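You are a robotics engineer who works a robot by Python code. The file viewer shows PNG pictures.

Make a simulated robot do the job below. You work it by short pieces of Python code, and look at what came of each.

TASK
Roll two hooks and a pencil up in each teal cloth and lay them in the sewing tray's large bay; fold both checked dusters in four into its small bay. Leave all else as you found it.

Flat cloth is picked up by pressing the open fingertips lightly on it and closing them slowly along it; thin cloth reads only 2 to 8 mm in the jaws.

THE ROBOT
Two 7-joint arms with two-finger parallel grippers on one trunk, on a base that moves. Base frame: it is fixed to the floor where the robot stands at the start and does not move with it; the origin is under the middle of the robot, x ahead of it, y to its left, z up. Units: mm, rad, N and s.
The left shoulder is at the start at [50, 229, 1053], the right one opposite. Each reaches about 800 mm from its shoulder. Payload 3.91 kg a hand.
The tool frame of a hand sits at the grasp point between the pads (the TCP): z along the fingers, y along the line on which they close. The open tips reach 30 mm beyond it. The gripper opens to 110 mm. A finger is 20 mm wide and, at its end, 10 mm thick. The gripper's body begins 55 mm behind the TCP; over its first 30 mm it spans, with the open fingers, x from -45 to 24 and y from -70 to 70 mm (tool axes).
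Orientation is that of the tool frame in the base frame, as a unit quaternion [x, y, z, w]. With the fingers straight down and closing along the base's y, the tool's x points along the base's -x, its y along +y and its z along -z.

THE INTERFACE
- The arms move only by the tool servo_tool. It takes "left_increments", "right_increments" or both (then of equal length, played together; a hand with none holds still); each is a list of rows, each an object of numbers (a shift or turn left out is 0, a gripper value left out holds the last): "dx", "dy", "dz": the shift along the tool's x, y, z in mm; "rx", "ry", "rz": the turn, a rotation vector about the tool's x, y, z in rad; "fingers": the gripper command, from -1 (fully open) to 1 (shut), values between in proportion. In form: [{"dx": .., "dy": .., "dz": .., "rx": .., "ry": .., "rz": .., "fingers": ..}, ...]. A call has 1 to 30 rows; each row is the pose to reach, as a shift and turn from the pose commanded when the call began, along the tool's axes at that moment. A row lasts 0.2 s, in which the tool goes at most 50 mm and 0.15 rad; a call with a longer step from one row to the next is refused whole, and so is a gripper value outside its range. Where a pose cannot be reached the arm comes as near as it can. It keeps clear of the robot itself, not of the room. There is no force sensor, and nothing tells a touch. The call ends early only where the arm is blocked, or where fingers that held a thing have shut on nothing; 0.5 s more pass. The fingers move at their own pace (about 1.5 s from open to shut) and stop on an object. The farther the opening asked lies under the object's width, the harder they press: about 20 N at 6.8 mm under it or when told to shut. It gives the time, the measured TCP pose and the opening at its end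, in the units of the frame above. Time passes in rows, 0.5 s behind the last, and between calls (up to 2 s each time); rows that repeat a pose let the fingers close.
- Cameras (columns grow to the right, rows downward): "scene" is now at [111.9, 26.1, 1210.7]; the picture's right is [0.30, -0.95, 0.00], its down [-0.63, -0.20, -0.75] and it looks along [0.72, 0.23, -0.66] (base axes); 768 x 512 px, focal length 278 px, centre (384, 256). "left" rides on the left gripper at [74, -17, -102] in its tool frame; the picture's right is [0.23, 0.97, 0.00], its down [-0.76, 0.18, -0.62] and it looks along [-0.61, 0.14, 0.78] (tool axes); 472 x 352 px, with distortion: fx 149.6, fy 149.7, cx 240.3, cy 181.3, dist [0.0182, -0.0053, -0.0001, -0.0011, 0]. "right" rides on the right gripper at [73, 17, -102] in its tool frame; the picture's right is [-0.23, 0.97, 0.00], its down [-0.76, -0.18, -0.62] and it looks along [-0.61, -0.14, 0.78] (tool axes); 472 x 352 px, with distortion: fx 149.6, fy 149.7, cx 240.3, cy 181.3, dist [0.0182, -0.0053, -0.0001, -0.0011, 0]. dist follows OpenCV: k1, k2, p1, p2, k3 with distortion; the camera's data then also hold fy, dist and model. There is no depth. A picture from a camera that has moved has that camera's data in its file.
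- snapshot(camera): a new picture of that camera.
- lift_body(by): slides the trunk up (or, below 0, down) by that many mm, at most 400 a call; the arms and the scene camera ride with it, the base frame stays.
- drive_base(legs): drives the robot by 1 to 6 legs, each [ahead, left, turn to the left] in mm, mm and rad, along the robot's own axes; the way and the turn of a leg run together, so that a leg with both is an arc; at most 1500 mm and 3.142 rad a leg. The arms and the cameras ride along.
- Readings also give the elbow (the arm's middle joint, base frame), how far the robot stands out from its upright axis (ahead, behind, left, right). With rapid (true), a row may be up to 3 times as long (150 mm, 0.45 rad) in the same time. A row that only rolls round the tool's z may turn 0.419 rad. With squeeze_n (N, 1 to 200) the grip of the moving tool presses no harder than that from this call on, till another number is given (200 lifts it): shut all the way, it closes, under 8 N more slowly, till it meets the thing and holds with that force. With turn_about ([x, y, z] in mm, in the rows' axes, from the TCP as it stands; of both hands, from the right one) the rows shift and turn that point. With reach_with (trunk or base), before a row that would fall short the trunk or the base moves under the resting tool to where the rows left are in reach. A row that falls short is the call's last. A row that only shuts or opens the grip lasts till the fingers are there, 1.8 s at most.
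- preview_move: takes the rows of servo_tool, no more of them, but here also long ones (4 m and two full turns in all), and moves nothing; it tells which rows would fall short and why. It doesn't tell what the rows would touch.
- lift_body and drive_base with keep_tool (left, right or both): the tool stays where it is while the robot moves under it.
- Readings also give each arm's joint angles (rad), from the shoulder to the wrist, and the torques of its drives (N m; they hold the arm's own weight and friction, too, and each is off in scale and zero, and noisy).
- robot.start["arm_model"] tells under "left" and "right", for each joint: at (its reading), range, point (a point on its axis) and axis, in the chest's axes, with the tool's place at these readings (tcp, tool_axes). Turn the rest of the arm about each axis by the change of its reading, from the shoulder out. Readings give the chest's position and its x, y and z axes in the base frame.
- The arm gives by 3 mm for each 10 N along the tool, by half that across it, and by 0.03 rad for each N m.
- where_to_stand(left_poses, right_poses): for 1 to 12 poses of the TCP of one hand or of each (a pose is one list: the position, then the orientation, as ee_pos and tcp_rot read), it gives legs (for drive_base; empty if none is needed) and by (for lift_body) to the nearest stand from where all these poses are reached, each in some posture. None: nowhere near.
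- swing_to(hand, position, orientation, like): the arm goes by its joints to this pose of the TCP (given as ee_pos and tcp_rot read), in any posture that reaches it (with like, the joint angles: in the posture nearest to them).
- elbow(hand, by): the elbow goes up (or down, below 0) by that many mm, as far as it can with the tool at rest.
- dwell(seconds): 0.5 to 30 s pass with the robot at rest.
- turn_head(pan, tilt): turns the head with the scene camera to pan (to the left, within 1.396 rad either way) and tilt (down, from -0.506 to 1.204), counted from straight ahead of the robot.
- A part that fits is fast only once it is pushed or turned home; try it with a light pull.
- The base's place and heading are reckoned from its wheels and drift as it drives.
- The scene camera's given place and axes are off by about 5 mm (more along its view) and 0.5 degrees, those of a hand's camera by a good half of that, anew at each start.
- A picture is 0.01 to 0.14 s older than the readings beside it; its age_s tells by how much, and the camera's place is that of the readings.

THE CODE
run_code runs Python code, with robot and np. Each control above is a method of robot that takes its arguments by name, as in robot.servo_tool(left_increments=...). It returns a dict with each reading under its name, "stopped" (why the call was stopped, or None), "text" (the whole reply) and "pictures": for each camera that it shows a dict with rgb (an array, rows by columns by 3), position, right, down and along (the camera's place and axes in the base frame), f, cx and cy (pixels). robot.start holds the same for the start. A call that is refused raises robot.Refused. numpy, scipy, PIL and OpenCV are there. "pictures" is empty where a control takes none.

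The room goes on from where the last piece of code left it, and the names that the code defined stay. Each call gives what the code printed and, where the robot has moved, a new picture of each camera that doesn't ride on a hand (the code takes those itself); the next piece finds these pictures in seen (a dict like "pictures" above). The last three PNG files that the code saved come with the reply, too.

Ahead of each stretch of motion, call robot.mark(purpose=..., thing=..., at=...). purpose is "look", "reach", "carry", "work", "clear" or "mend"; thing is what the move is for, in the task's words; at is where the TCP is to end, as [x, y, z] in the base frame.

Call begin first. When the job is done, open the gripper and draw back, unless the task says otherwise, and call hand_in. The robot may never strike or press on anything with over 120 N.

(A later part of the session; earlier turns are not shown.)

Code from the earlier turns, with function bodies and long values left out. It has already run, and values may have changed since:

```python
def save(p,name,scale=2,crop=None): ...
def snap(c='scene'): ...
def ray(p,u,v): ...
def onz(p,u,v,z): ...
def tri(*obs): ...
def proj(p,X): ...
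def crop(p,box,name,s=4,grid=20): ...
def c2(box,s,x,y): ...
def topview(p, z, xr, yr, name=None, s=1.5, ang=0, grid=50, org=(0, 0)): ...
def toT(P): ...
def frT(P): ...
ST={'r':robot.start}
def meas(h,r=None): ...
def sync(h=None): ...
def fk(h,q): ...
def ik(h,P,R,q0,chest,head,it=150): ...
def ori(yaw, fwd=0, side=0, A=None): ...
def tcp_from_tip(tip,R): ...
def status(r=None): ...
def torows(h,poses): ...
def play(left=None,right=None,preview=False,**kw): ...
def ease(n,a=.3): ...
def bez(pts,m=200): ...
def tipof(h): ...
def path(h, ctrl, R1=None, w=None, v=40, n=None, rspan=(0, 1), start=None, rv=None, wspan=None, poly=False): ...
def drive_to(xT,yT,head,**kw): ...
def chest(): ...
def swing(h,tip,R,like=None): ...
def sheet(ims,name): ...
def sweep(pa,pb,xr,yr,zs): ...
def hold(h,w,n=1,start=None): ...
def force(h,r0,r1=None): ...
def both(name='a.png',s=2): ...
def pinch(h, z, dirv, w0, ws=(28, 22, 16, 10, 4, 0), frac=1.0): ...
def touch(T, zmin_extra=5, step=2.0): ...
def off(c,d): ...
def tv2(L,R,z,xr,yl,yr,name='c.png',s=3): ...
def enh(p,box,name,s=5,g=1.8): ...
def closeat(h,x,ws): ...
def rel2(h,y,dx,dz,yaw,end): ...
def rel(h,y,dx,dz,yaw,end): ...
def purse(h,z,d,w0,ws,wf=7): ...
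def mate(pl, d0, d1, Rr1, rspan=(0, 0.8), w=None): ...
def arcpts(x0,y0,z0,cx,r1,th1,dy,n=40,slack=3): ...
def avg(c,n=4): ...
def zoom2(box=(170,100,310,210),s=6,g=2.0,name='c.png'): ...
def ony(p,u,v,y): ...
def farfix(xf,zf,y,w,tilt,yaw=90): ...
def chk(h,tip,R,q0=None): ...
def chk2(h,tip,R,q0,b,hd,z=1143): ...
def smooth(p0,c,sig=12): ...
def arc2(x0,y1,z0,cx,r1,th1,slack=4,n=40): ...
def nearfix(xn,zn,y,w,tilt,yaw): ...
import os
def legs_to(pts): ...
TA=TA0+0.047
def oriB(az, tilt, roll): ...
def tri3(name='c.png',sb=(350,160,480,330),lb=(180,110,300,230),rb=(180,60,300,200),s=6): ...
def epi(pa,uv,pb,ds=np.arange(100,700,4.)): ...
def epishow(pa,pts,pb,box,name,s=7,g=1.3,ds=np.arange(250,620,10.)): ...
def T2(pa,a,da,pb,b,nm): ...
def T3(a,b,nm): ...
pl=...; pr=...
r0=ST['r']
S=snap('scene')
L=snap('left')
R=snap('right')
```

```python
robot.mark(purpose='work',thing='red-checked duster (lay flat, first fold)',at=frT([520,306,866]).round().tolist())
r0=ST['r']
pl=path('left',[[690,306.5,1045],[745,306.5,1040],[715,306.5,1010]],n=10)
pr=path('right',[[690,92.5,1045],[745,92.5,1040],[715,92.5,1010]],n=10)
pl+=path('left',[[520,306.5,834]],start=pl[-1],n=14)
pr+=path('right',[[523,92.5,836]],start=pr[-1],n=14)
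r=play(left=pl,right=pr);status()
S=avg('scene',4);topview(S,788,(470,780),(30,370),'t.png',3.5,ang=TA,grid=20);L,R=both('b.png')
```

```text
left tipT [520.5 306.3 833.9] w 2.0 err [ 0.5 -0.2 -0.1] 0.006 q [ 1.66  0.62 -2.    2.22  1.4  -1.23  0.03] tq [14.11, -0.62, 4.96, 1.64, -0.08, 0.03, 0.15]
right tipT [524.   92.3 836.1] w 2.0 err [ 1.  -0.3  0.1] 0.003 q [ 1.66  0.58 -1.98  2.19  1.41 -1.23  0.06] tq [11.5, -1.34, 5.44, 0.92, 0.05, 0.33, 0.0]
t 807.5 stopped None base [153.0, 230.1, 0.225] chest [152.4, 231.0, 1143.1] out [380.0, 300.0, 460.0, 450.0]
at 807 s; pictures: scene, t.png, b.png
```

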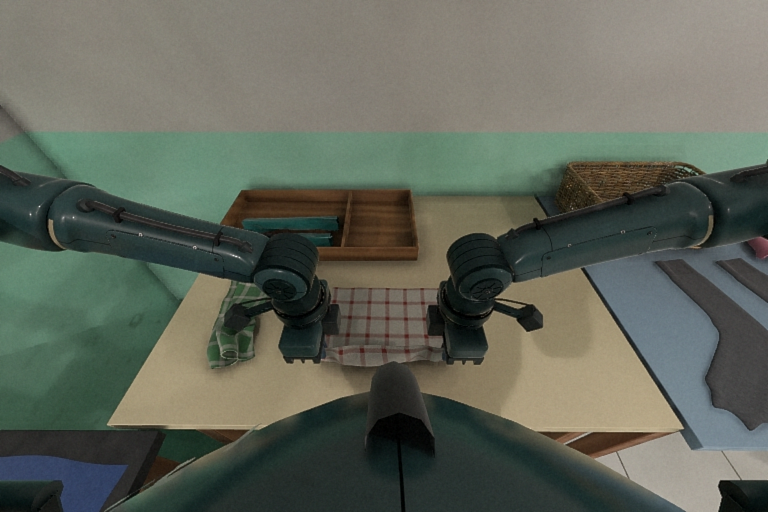

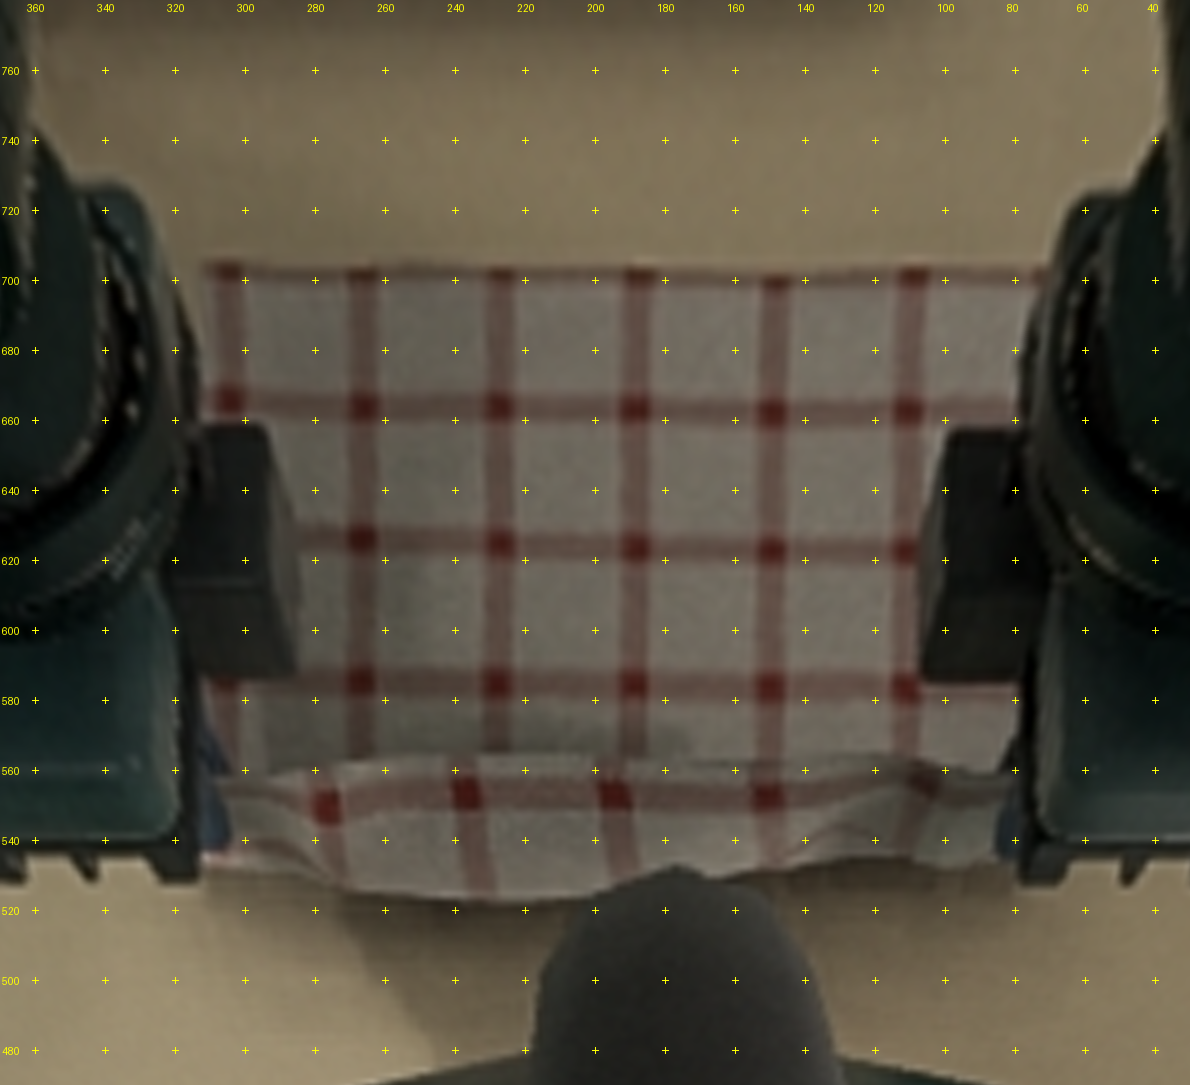

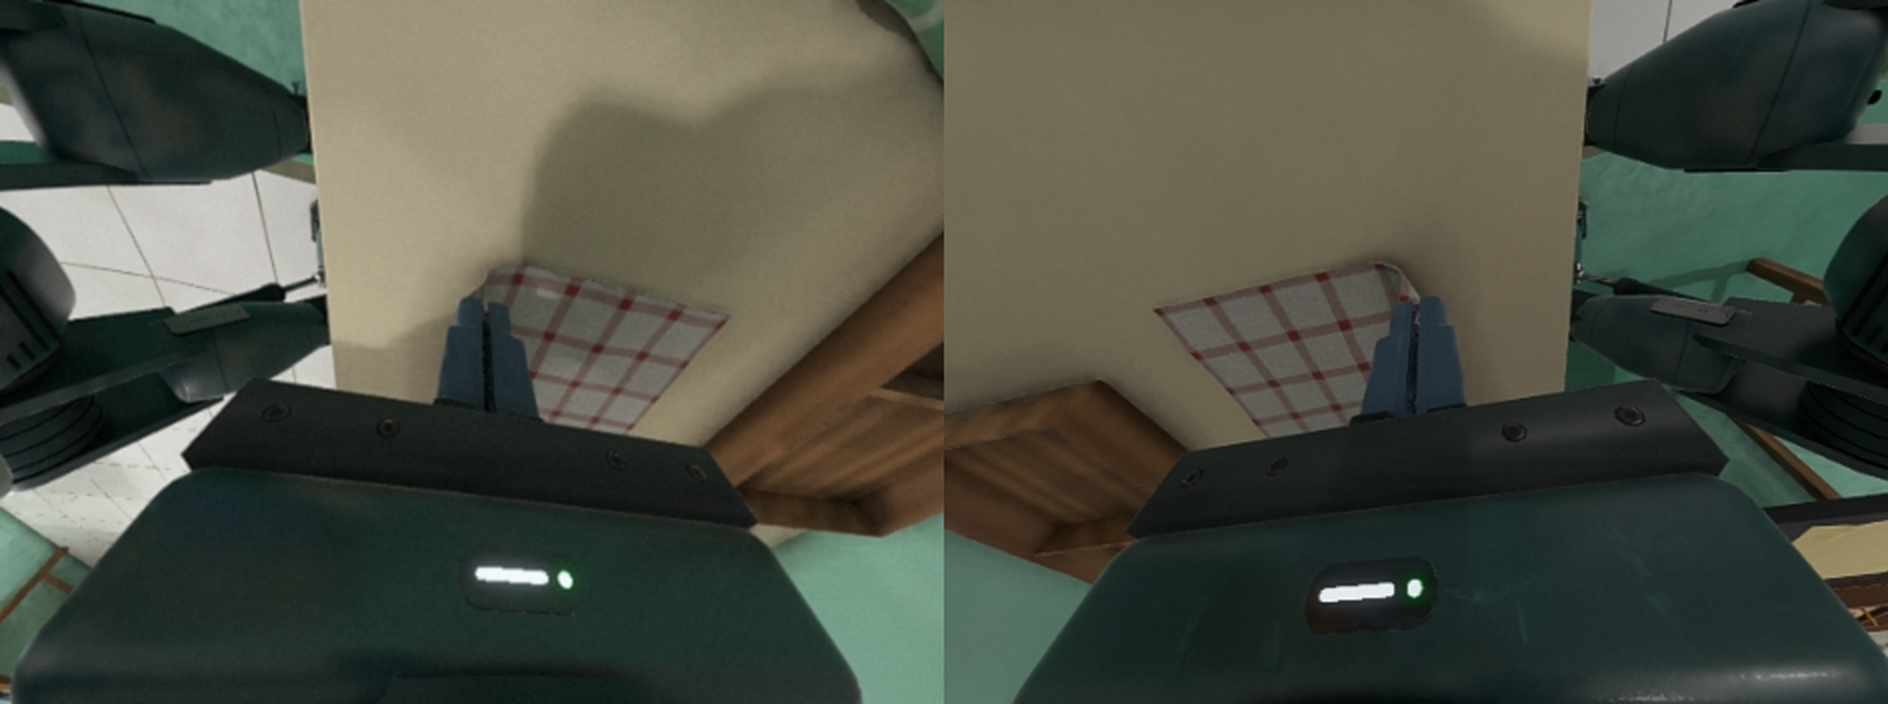

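```python
print(toT(onz(L,363.5,158,787)).round(1),toT(onz(R,105.5,155,788)).round(1))
robot.mark(purpose='work',thing='red-checked duster (first fold)',at=frT([700,305,822]).round().tolist())
def foldarc(h,yaw,y1,xend,zend,cx,r,tilt,n=16,dz=0):
    t0=tipof(h);th0=np.arctan2(t0[2]-786-dz,t0[0]-cx);r0=np.hypot(t0[2]-786-dz,t0[0]-cx)
    th1=np.arctan2(zend-786-dz,xend-cx);r1=np.hypot(zend-786-dz,xend-cx)
    u=np.linspace(0,1,40)[1:];th=th0+(th1-th0)*u;rr=np.interp(u,[0,.4,1],[r0,r,r1])
    pts=np.c_[cx+rr*np.cos(th),t0[1]+(y1-t0[1])*u,786+dz+rr*np.sin(th)]
    return path(h,pts.tolist(),R1=ori(yaw,tilt),n=n,poly=True,rspan=(.15,.95))
pl=foldarc('left',90,305,680,806,589,90,-28);pr=foldarc('right',-90,89,682,808,591,90,-28,dz=2)
r=play(left=pl,right=pr,preview=True)
if 'every row' in r['text']:
    r=play(left=pl,right=pr);status()
    S=avg('scene',4);topview(S,788,(520,780),(30,370),'t.png',3.5,ang=TA,grid=20);L,R=zoom2((150,100,330,215),5,1.6,'c.png')
```

```text
[689.3 316.5 787. ] [704.   73.9 788. ]
every row is in reach
left tipT [680.3 304.8 805.6] w 2.0 err [ 0.2 -0.2 -0.3] 0.006 q [ 1.44  0.22 -1.86  0.91  1.97 -1.62 -0.92] tq [21.8, 0.24, 4.41, -0.5, 0.14, -0.37, 0.13]
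right tipT [682.4  89.  808.6] w 2.0 err [0.3 0.1 0.6] 0.003 q [ 1.44  0.2  -1.87  0.9   1.98 -1.62 -0.92] tq [16.96, -0.58, 4.61, -0.46, 0.23, 0.05, 0.1]
t 811.1 stopped None base [153.0, 230.1, 0.225] chest [152.3, 231.1, 1144.4] out [640.0, 300.0, 350.0, 350.0]
at 811 s; pictures: scene, t.png, c.png
```

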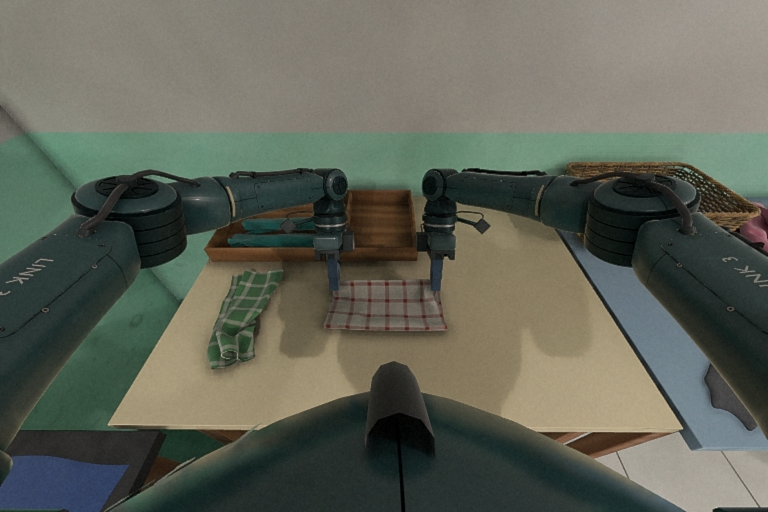

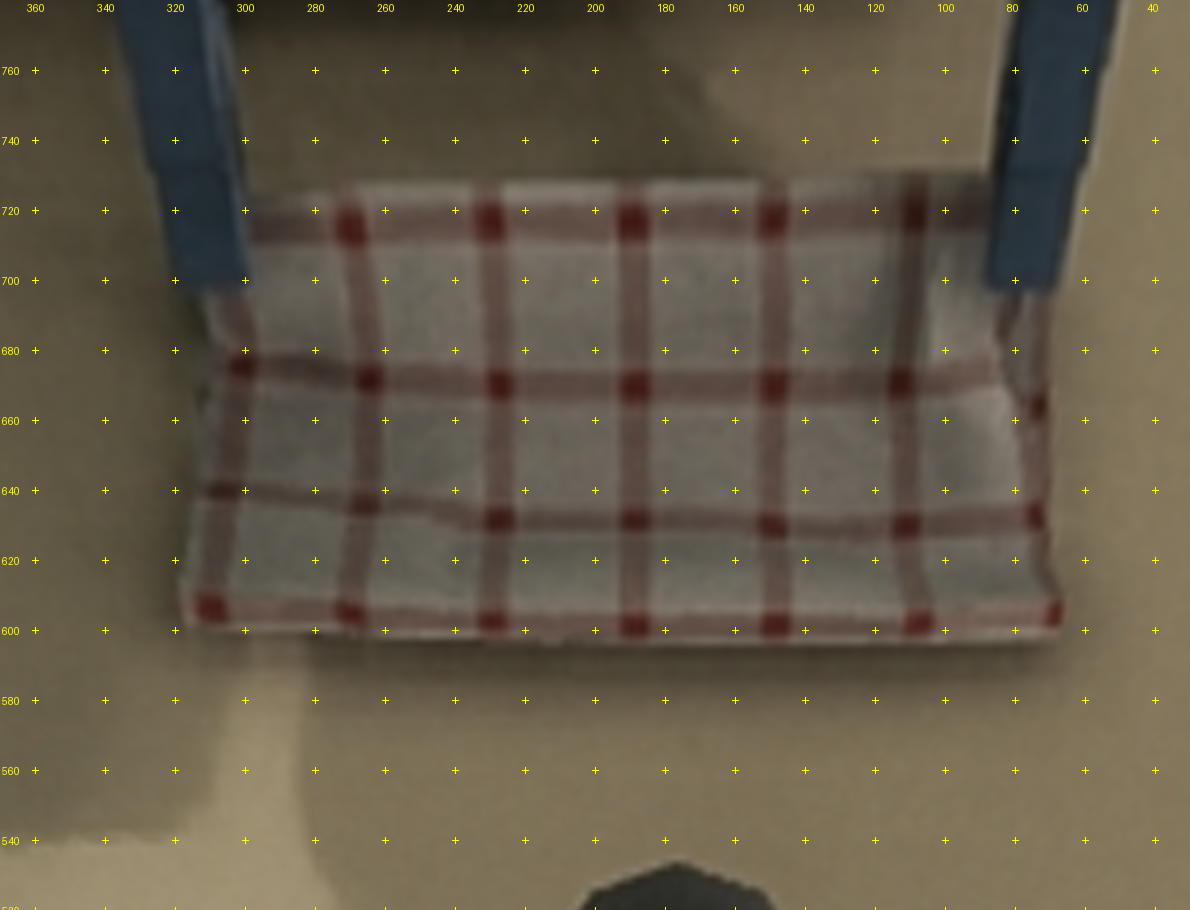

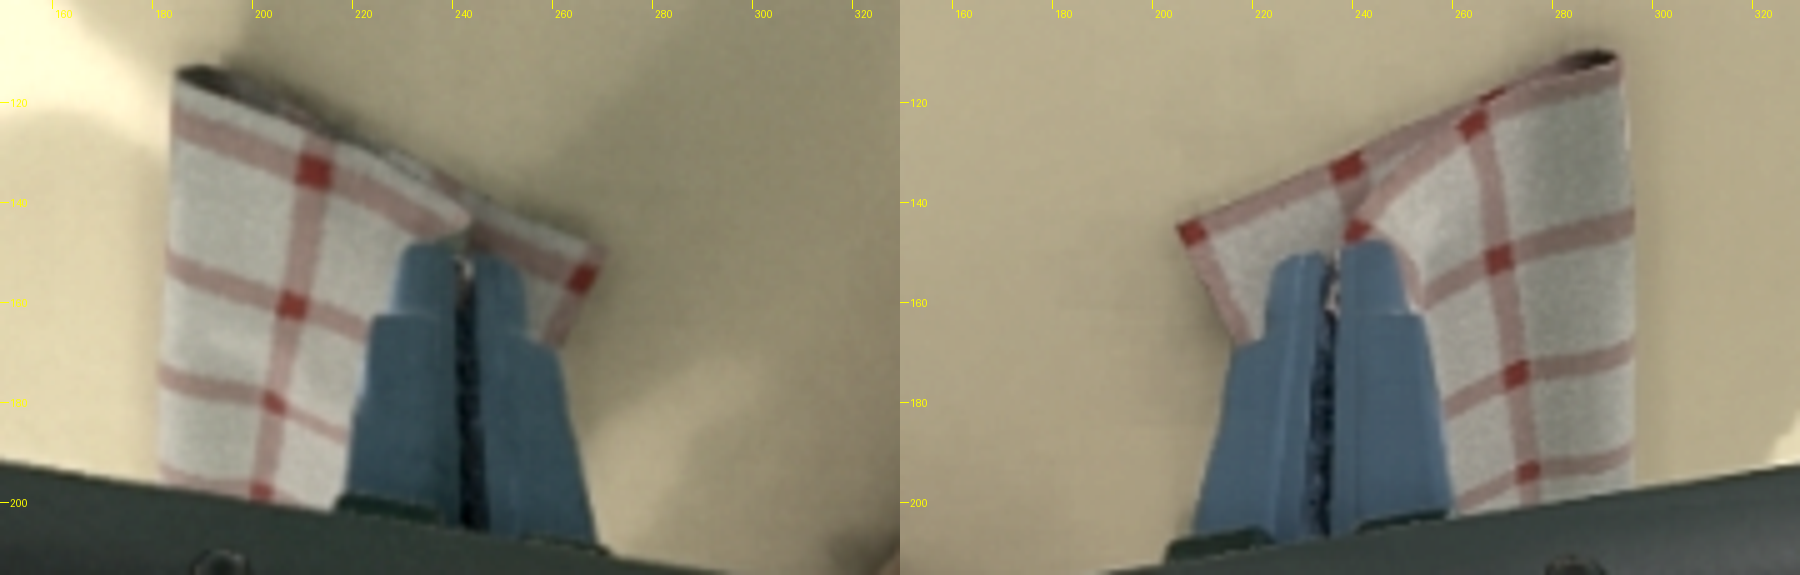

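```python
def fromtop(p,x,y,z=788): return tuple(proj(p,frT([x,y,z])[None])[0])
for nm,(x,y),c,b in [('L4',(640,307),L,(212.5,133.5)),('L4b',(636,266),L,(208,160.5)),('R4',(633,74),R,(264,124.5)),('R4b',(630,111),R,(269,151)),('R4c',(630,149),R,(273,174)),('Rbot1',(664,73),R,(239,133))]:
    q,e=tri((S,)+fromtop(S,x,y),(c,)+b);print(nm,toT(q).round(1),e)
for nm,c,b,z in [('Lbot0',L,(266,155),787),('Lcorner',L,(271.5,149.5),787),('Lbot1',L,(238,141),787),('L4',L,(212.5,133.5),795),('Lfold',L,(184.5,114),795),('Rbot0',R,(208,146),789),('Rbot1',R,(239,133),789),('Rbot2',R,(268,118),789),('R4',R,(264,124.5),797),('Rfold',R,(293.5,112),797)]:
    print(nm,toT(onz(c,*b,z)).round(1))
```

```text
L4 [636.  307.9 792.1] [2.2, 2.2]
L4b [632.7 268.2 789.6] [3.1, 3.1]
R4 [635.1  75.1 786.1] [1.7, 1.7]
R4b [632.5 111.4 785.1] [1.1, 1.1]
R4c [631.6 149.3 786.3] [0.7, 0.7]
Rbot1 [667.   73.3 784.8] [1.3, 1.3]
Lbot0 [700.  310.4 787. ]
Lcorner [703.3 318.3 787. ]
Lbot1 [665.4 311.9 787. ]
L4 [637.1 311.4 795. ]
Lfold [597.5 319.  795. ]
Rbot0 [705.2  72.5 789. ]
Rbot1 [669.3  72.9 789. ]
Rbot2 [631.4  70.4 789. ]
R4 [642.6  72.1 797. ]
Rfold [602.6  72.7 797. ]
at 811 s; pictures: none, as the robot has not moved
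```

```python
P={}
for h,y,dx,dz in (('left',305.5,0,0),('right',88,3,2)):
    rows=path(h,[[665+dx,y,840+dz],[625+dx,y,848+dz]],n=5)
    rows+=path(h,[[655+dx,y,830+dz],[670+dx,y,796+dz]],start=rows[-1],n=6)
    P[h]=rows
r=play(**P);status()
S=avg('scene',4);topview(S,788,(560,760),(30,370),'t.png',3.5,ang=TA,grid=20);L,R=zoom2((150,100,330,215),5,1.6,'c.png')
```

```text
left tipT [670.8 305.2 795.6] w 2.0 err [ 0.8 -0.2 -0.4] 0.001 q [ 1.42  0.24 -1.87  0.96  1.96 -1.6  -0.9 ] tq [21.78, 0.1, 4.68, -0.06, 0.17, -0.42, 0.2]
right tipT [673.7  88.2 798.9] w 2.0 err [0.7 0.2 0.9] 0.002 q [ 1.42  0.22 -1.86  0.94  1.96 -1.6  -0.89] tq [16.78, -0.5, 4.35, -0.69, 0.21, -0.02, 0.06]
t 813.9 stopped None base [153.0, 230.1, 0.225] chest [152.3, 230.9, 1143.7] out [640.0, 300.0, 360.0, 350.0]
at 814 s; pictures: scene, t.png, c.png
```

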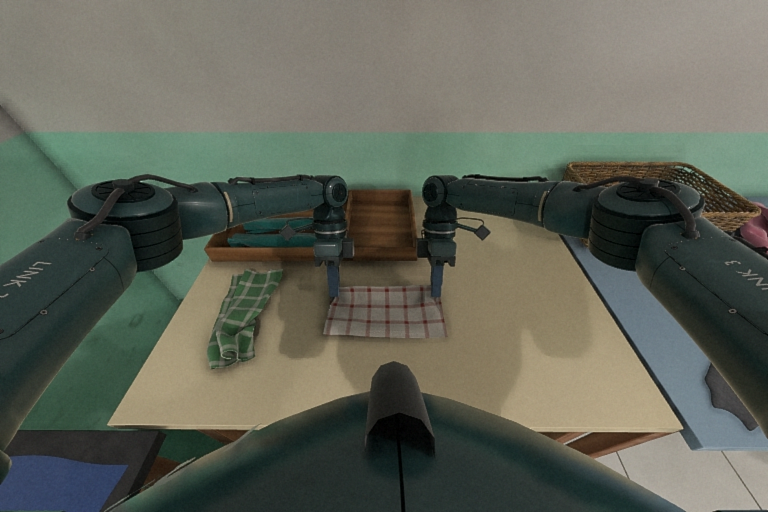

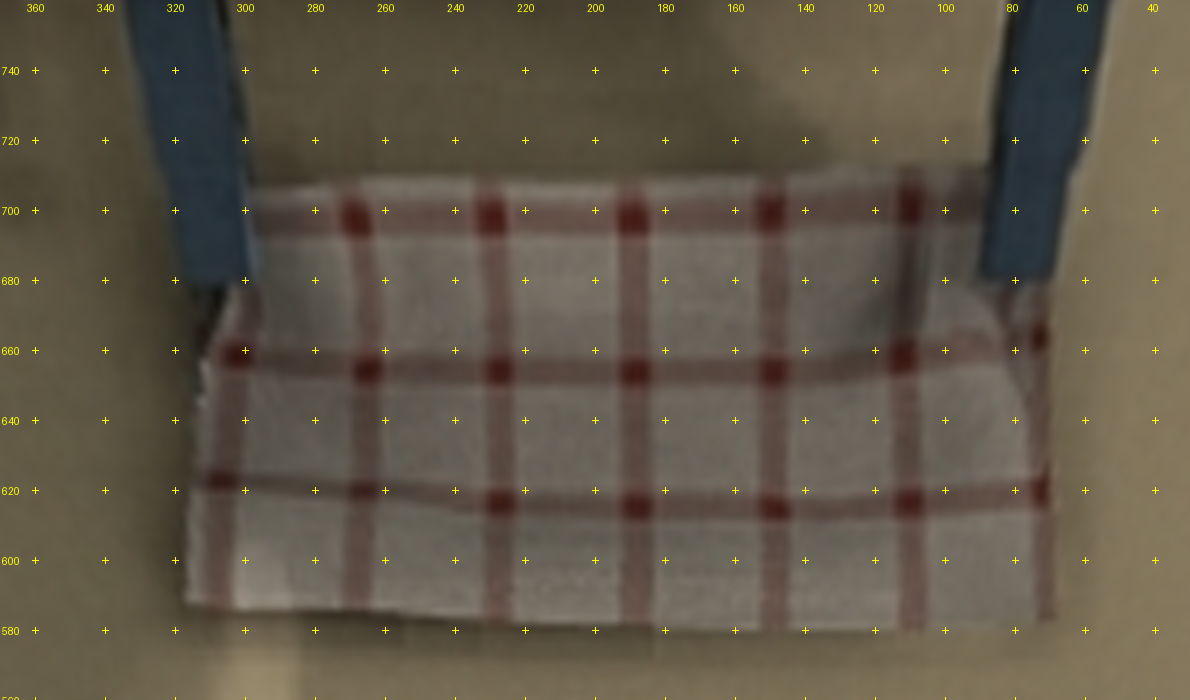

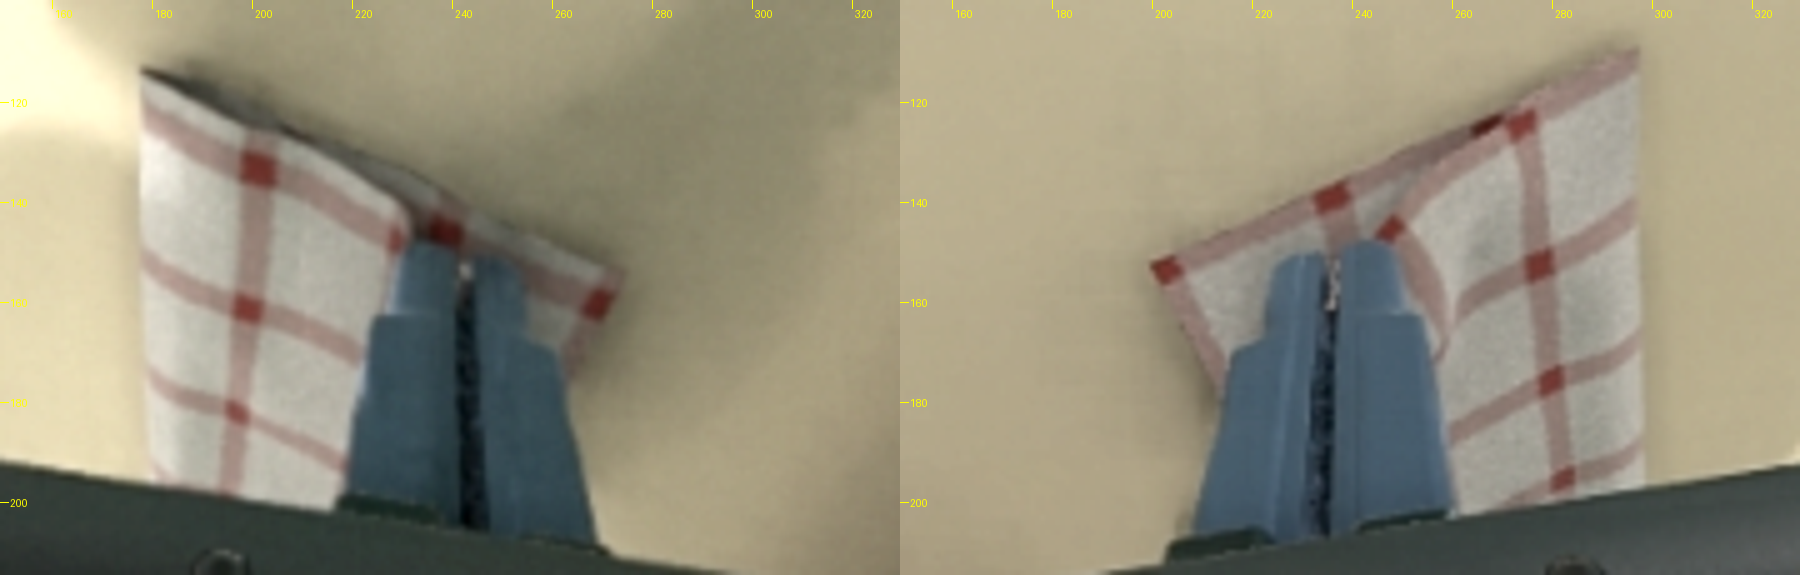

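```python
robot.mark(purpose='clear',thing='red-checked duster (first fold done)',at=frT([700,305,890]).round().tolist())
P={}
for h,yaw in (('left',90),('right',-90)):
    t=tipof(h)
    rows=path(h,[t+[1,0,0.5]],w=16,n=2)+[]
    rows+=hold(h,16,1,start=rows[-1])
    rows+=path(h,[t+[30,0,2]],start=rows[-1],n=4)
    rows+=path(h,[t+[40,0,20],t+[25,0,70]],start=rows[-1],R1=ori(yaw,-12),n=5)
    P[h]=rows
r=play(**P);status()
S=avg('scene',4);topview(S,788,(560,760),(30,370),'t.png',3.5,ang=TA,grid=20);L,R=zoom2((130,80,330,215),4,1.6,'c.png')
```

```text
left tipT [695.2 305.7 866. ] w 16.0 err [ 0.2  0.  -0. ] 0.005 q [ 1.62  0.38 -1.86  1.3   1.85 -1.46 -0.71] tq [20.63, -0.92, 5.74, -1.66, 0.18, -0.28, 0.09]
right tipT [698.   88.2 868.5] w 16.0 err [-0.1  0.2  0.6] 0.004 q [ 1.62  0.37 -1.86  1.29  1.86 -1.46 -0.7 ] tq [16.02, -0.98, 5.71, -0.76, 0.17, 0.16, -0.03]
t 817.0 stopped None base [153.0, 230.1, 0.225] chest [152.4, 230.9, 1143.6] out [600.0, 300.0, 400.0, 400.0]
at 817 s; pictures: scene, t.png, c.png
```

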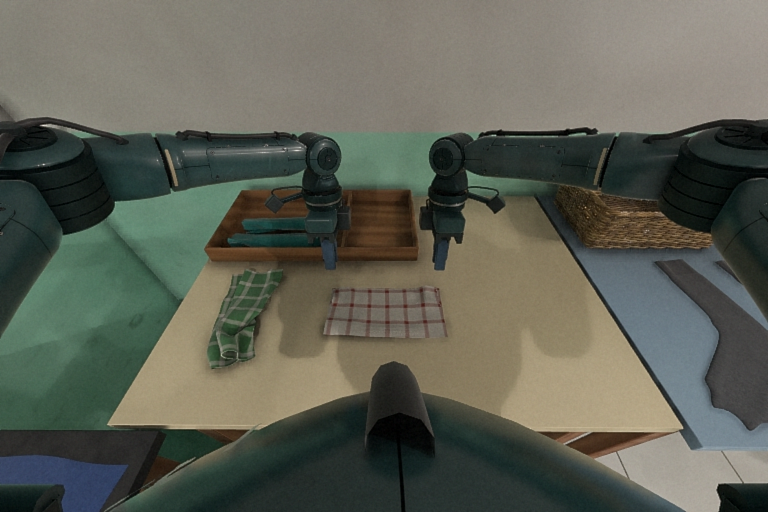

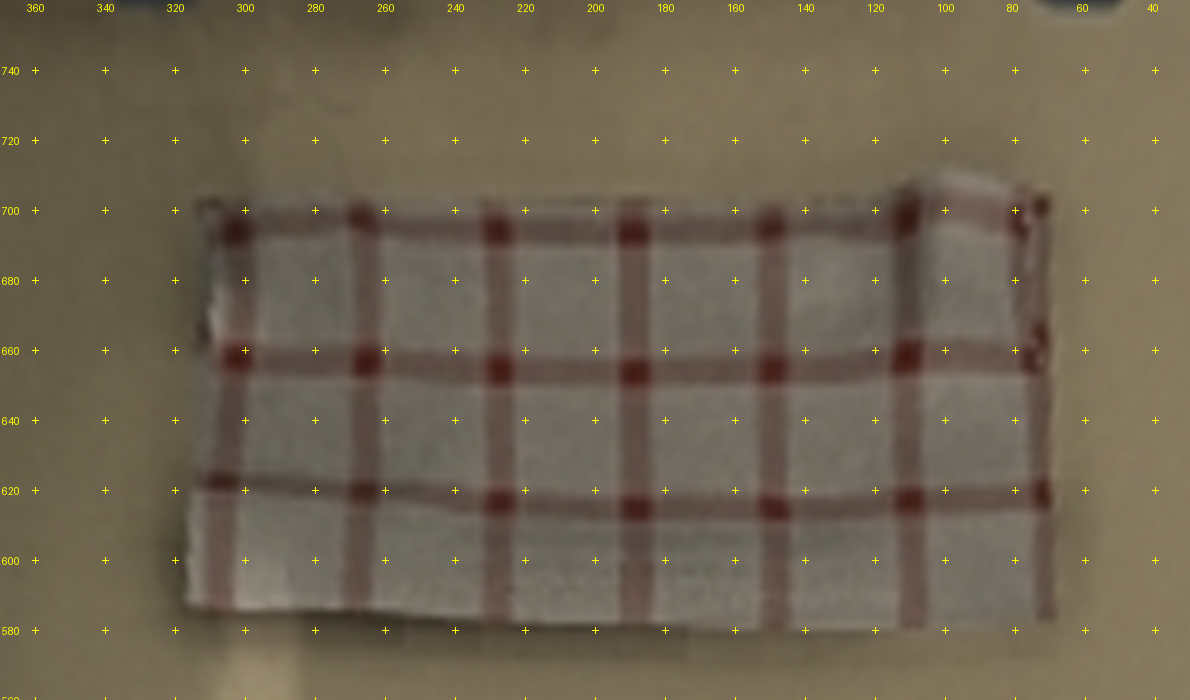

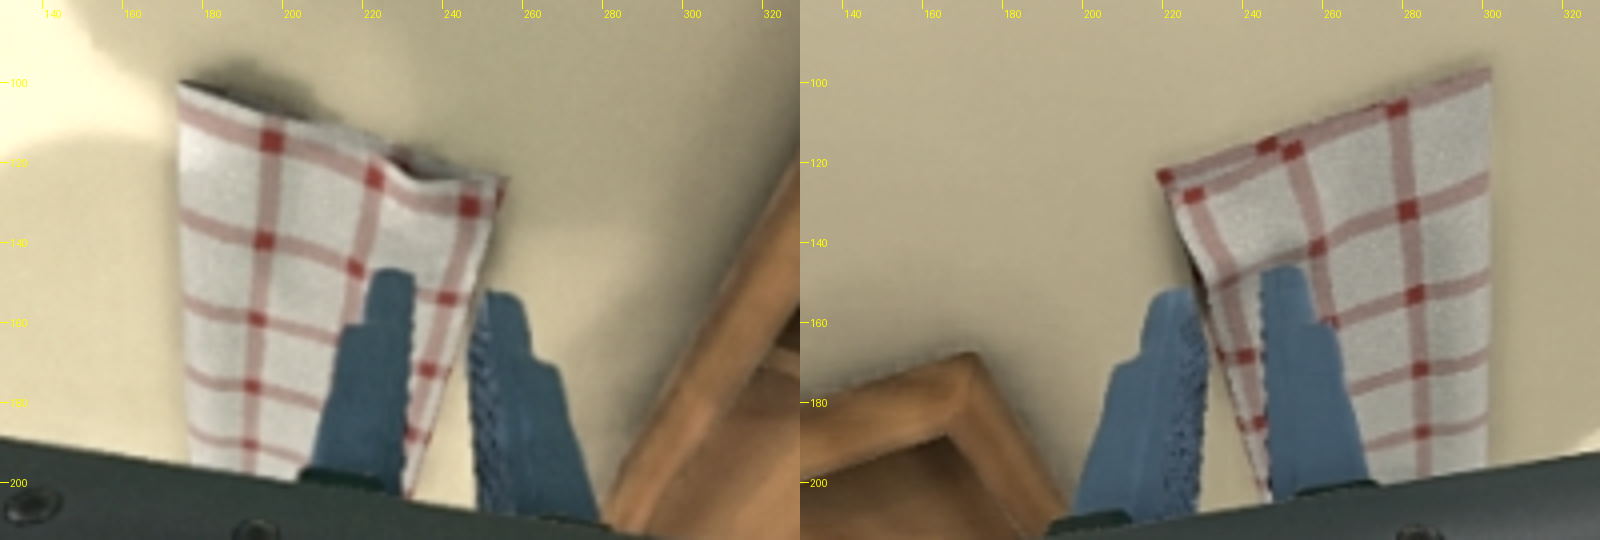

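```python
robot.mark(purpose='reach',thing='red-checked duster, folded edge',at=frT([600,282,812]).round().tolist())
pl=path('left',[[690,380,900],[640,410,950]],R1=ori(90,0,-50),w=50,n=14)
pr=path('right',[[660,170,880],[602,282,860],[602,282,812]],R1=ori(-90,2.5),w=42,n=14)
r=play(left=pl,right=pr,preview=True)
if 'every row' in r['text']:
    r=play(left=pl,right=pr);status()
    R=avg('right',6);enh(R,(170,90,310,200),'zr.png',7,1.7);topview(R,790,(540,720),(200,340),'t.png',5,ang=TA,grid=10)
```

```text
every row is in reach
left tipT [640.6 410.1 950.8] w 50.0 err [0.5 0.1 0.7] 0.005 q [ 1.42  1.23 -1.54  1.74  2.34 -1.11 -1.32] tq [14.47, 1.08, 6.49, 1.01, 0.42, 0.21, 0.17]
right tipT [602.6 282.4 811.7] w 42.0 err [ 0.7  0.5 -0.3] 0.004 q [ 1.59 -0.07 -1.96  1.45  1.59 -1.19 -0.04] tq [13.84, -0.65, 5.52, -0.82, -0.13, 0.32, 0.01]
t 820.2 stopped None base [153.0, 230.1, 0.225] chest [152.4, 231.0, 1143.6] out [500.0, 300.0, 580.0, 300.0]
at 820 s; pictures: scene, zr.png, t.png
```

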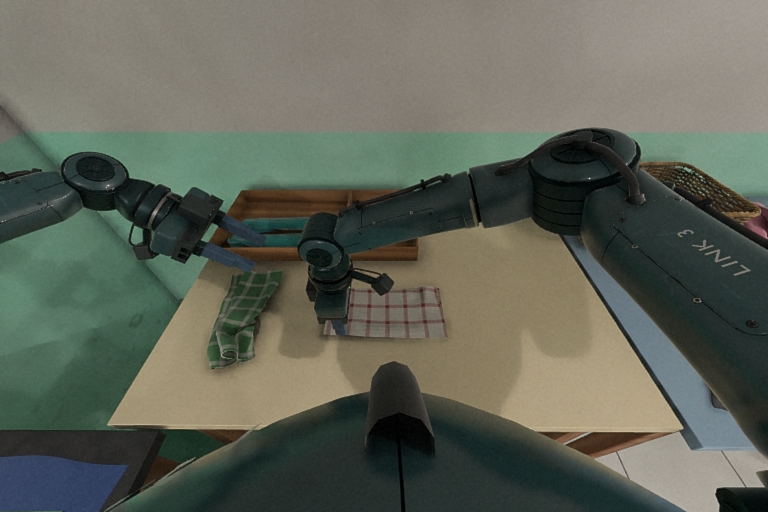

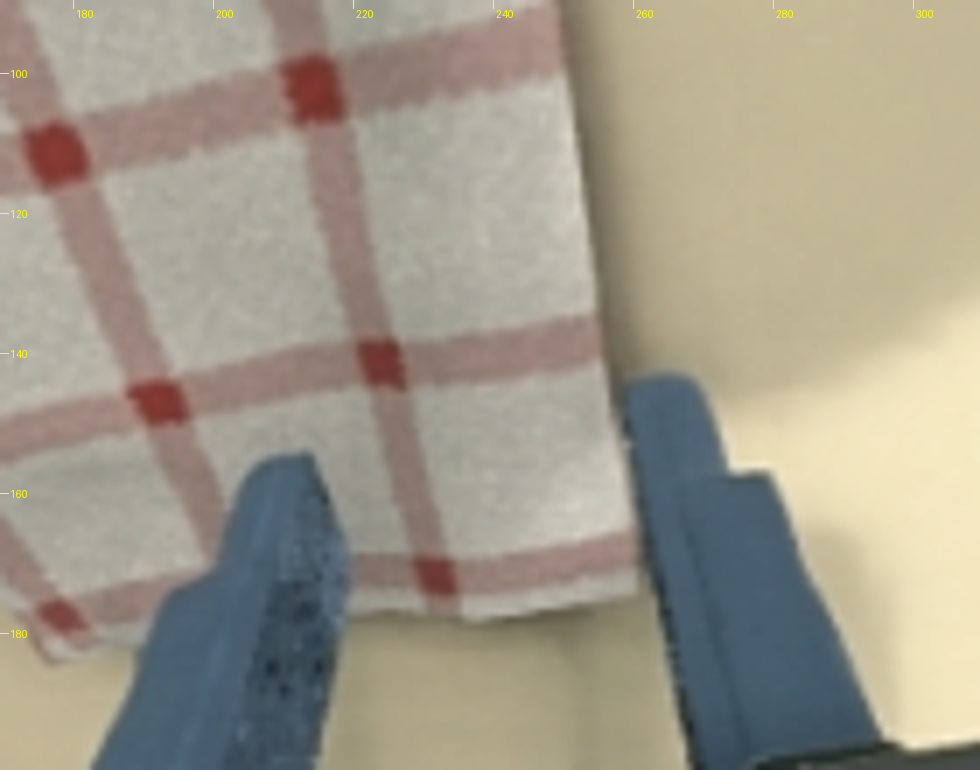

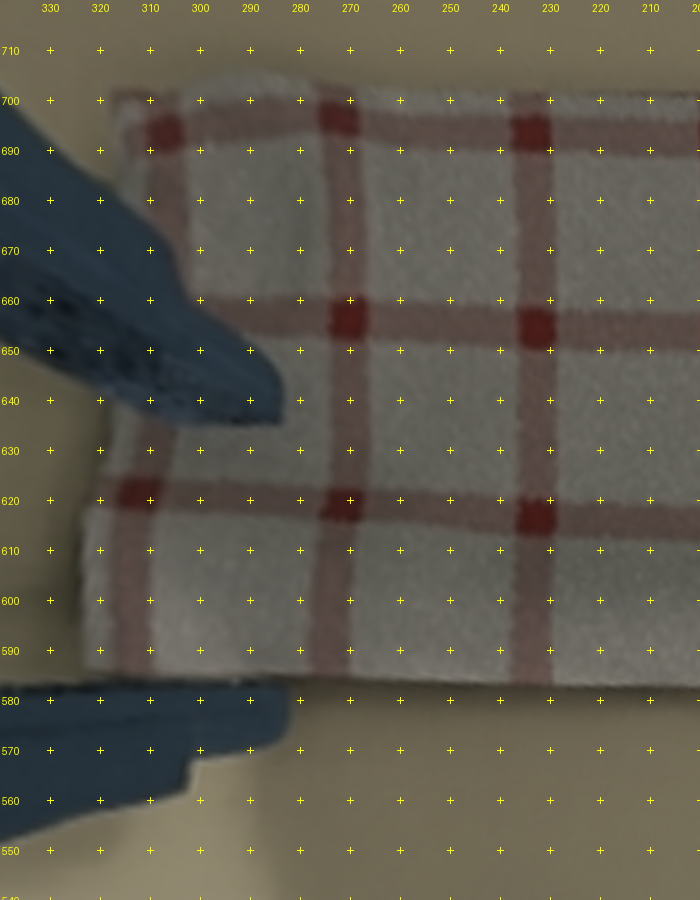

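```python
r=play(right=path('right',[[598,283,800],[598,283,791]],w=38,n=3))
touch({'right':(598,283,781.5)},zmin_extra=2,step=2)
zc=tipof('right')[2];zf=zc+19*np.sin(np.radians(2.5))
rows=[farfix(617,zf,283,max(w,4),2.5,-90)+(w,) for w in (32,26,20,14,8,3,0)]
r=play(right=rows);print('w',r['right_grip_width'])
R=avg('right',4);enh(R,(170,90,310,200),'zr.png',7,1.7)
```

```text
right z 783.3 e 1.8 F [ 0.5  1.  -6.6]
w 12.0
at 824 s; pictures: scene, zr.png
```

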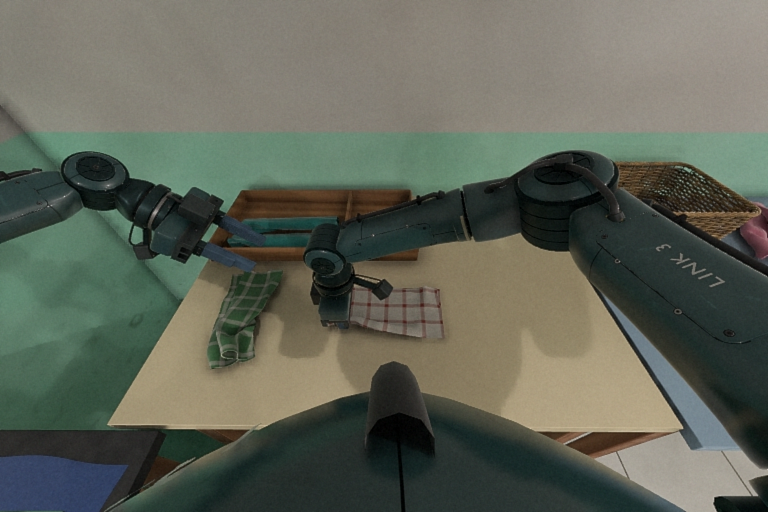

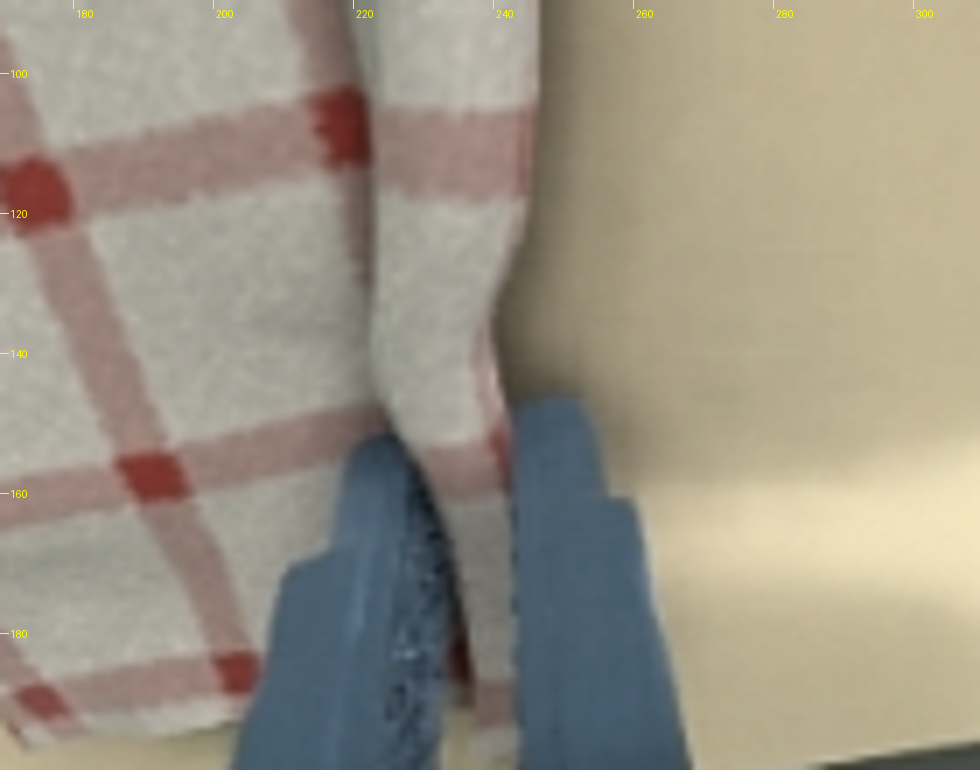

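```python
robot.mark(purpose='work',thing='red-checked duster (lift its end)',at=frT([625,283,860]).round().tolist())
t=tipof('right')
r=play(right=path('right',[t+[2,0,20],t+[10,0,48]],R1=ori(-90,0),n=5));status()
L=avg('left',3);R=avg('right',3);S=avg('scene',3)
enh(L,(150,20,350,200),'l.png',4,1.4);enh(R,(150,50,350,210),'r.png',4,1.6);sheet(['l.png','r.png'],'c.png');os.remove('l.png');os.remove('r.png')
```

```text
left tipT [640.7 409.9 949.8] w 50.0 err [ 0.7 -0.1 -0.2] 0.004 q [ 1.42  1.22 -1.55  1.73  2.34 -1.11 -1.32] tq [13.7, 0.75, 6.66, 0.51, 0.45, 0.25, 0.14]
right tipT [626.  282.6 830.7] w 11.8 err [ 0.9 -0.4  0.5] 0.002 q [ 1.59 -0.07 -1.91  1.35  1.67 -1.25 -0.17] tq [14.75, -0.07, 6.24, -1.05, -0.07, 0.28, 0.01]
t 825.4 stopped None base [153.0, 230.1, 0.225] chest [152.3, 231.0, 1144.6] out [500.0, 300.0, 570.0, 300.0]
at 825 s; pictures: scene, c.png
```

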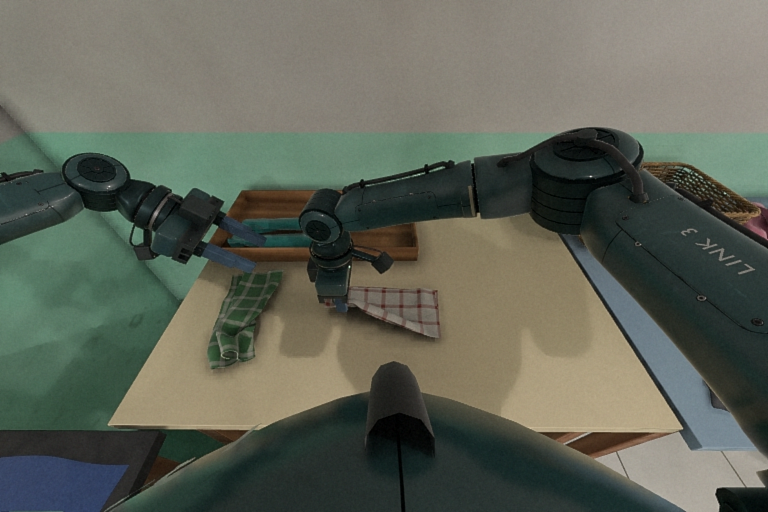

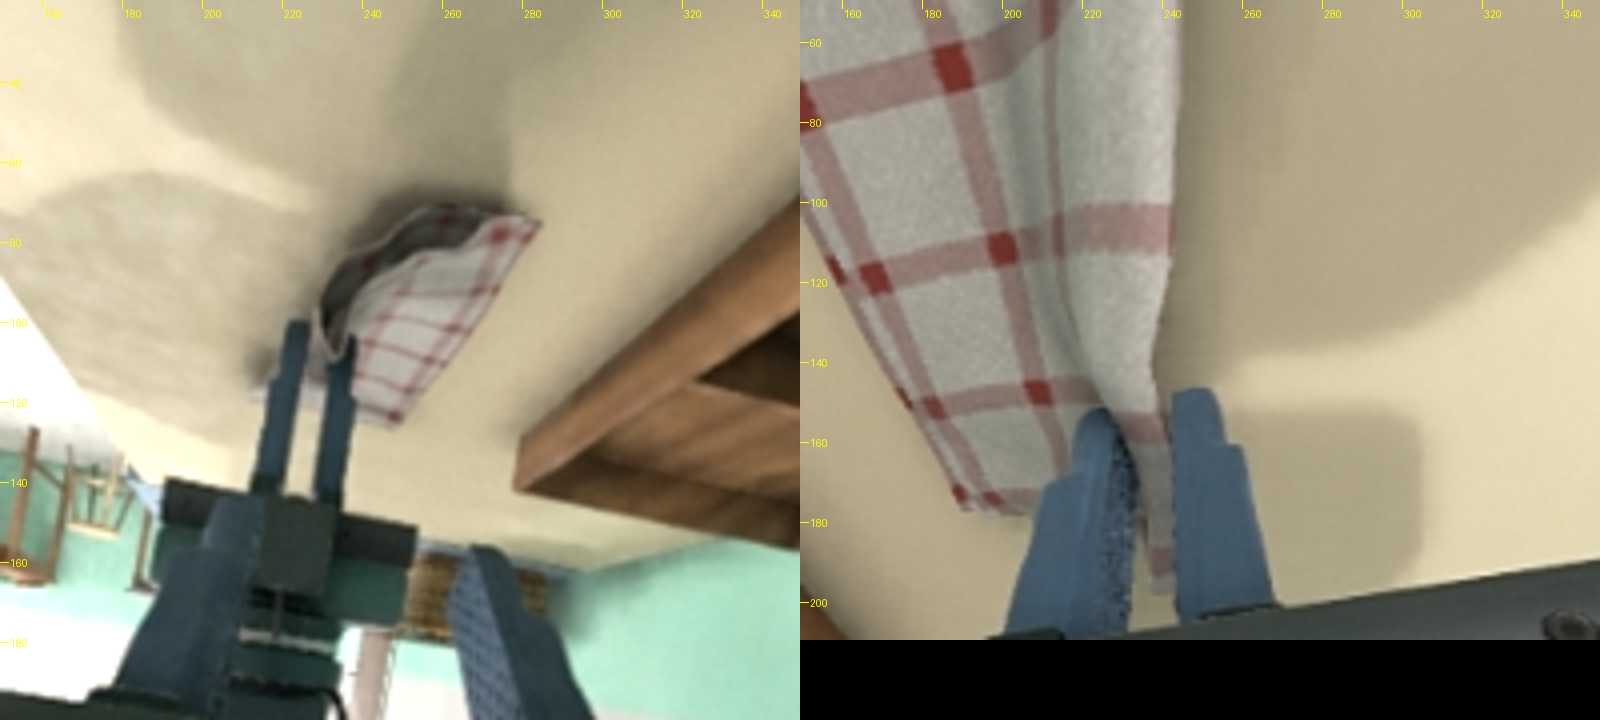

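```python
robot.mark(purpose='work',thing='red-checked duster (lift its end)',at=frT([665,215,975]).round().tolist())
pr=path('right',[[660,275,890],[665,235,955]],R1=ori(-90,0,42),n=14)
pl=path('left',[[660,355,985]],R1=ori(90,0,-50),n=14)
r=play(left=pl,right=pr,preview=True)
if 'every row' in r['text']:
    r=play(left=pl,right=pr);status()
    S,L,R=tri3('c.png',sb=(290,210,450,340),lb=(180,60,300,200),rb=(180,60,300,200),s=4)
```

```text
every row is in reach
left tipT [660.6 354.7 984.8] w 50.0 err [ 0.6 -0.3 -0.2] 0.005 q [ 1.52  1.09 -1.56  1.74  2.31 -1.07 -1.14] tq [15.19, -0.46, 6.35, 0.31, 0.45, 0.48, 0.16]
right tipT [665.3 234.8 955.8] w 11.8 err [ 0.2 -0.3  0.7] 0.005 q [ 1.5   0.55 -1.56  1.7   1.86 -0.89 -0.54] tq [14.23, -0.76, 7.42, 0.43, 0.21, 0.87, 0.07]
t 828.6 stopped None base [153.0, 230.1, 0.225] chest [152.3, 231.0, 1143.3] out [520.0, 300.0, 560.0, 430.0]
at 829 s; pictures: scene, c.png
```

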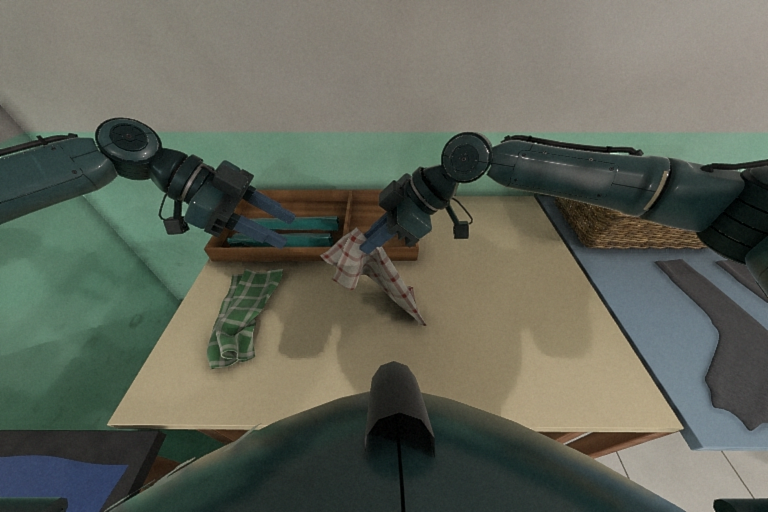

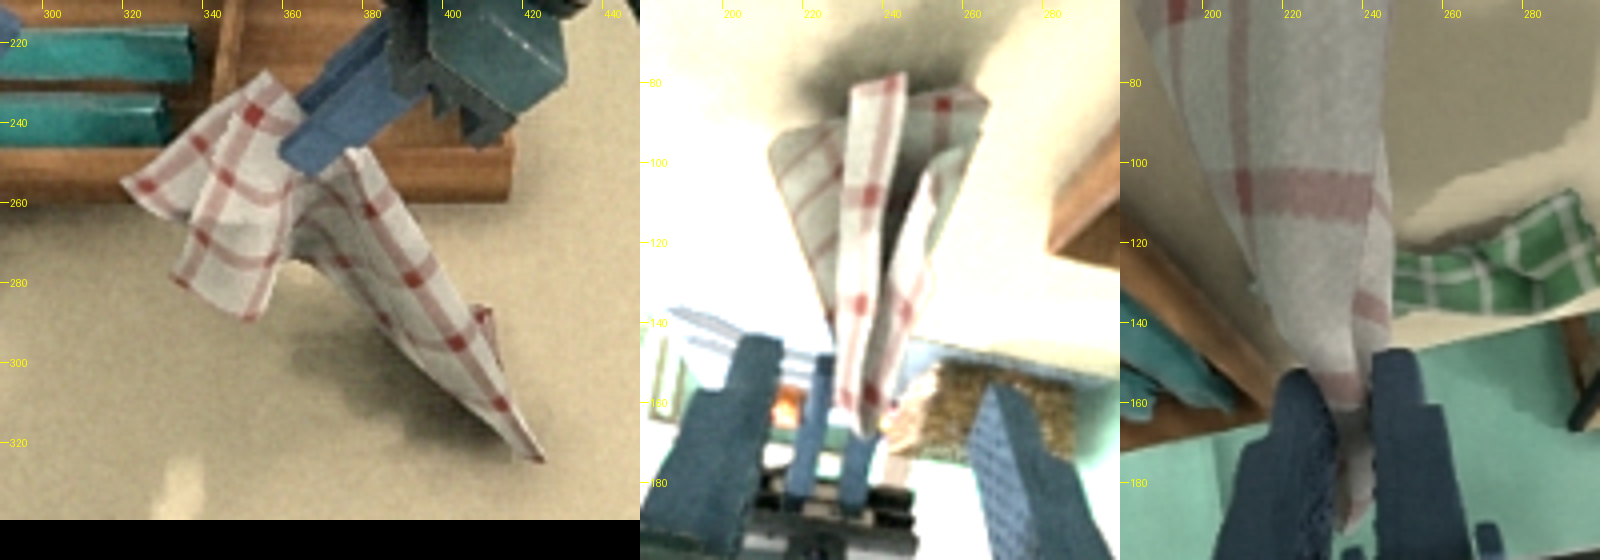

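```python
pr=path('right',[[665,245,950]],R1=ori(-90,0,15),n=8)
pl=path('left',[[662,350,950]],R1=ori(90,0,-65),n=8)
r=play(left=pl,right=pr);status()
S,L,R=tri3('c.png',sb=(300,210,440,340),lb=(180,60,300,200),rb=(180,100,300,220),s=5)
```

```text
left tipT [662.5 349.7 949.5] w 50.0 err [ 0.5 -0.3 -0.5] 0.003 q [ 1.26  1.09 -1.47  1.64  2.57 -1.   -1.49] tq [14.58, 1.42, 6.63, 1.36, 0.66, 0.24, 0.05]
right tipT [666.  244.8 951. ] w 11.8 err [ 0.9 -0.2  1. ] 0.006 q [ 1.73  0.24 -1.71  1.51  1.81 -1.23 -0.34] tq [15.26, 0.21, 6.2, -0.5, -0.05, 0.66, 0.04]
t 831.1 stopped None base [153.0, 230.1, 0.225] chest [152.3, 231.1, 1142.9] out [520.0, 300.0, 560.0, 350.0]
at 832 s; pictures: scene, c.png
```

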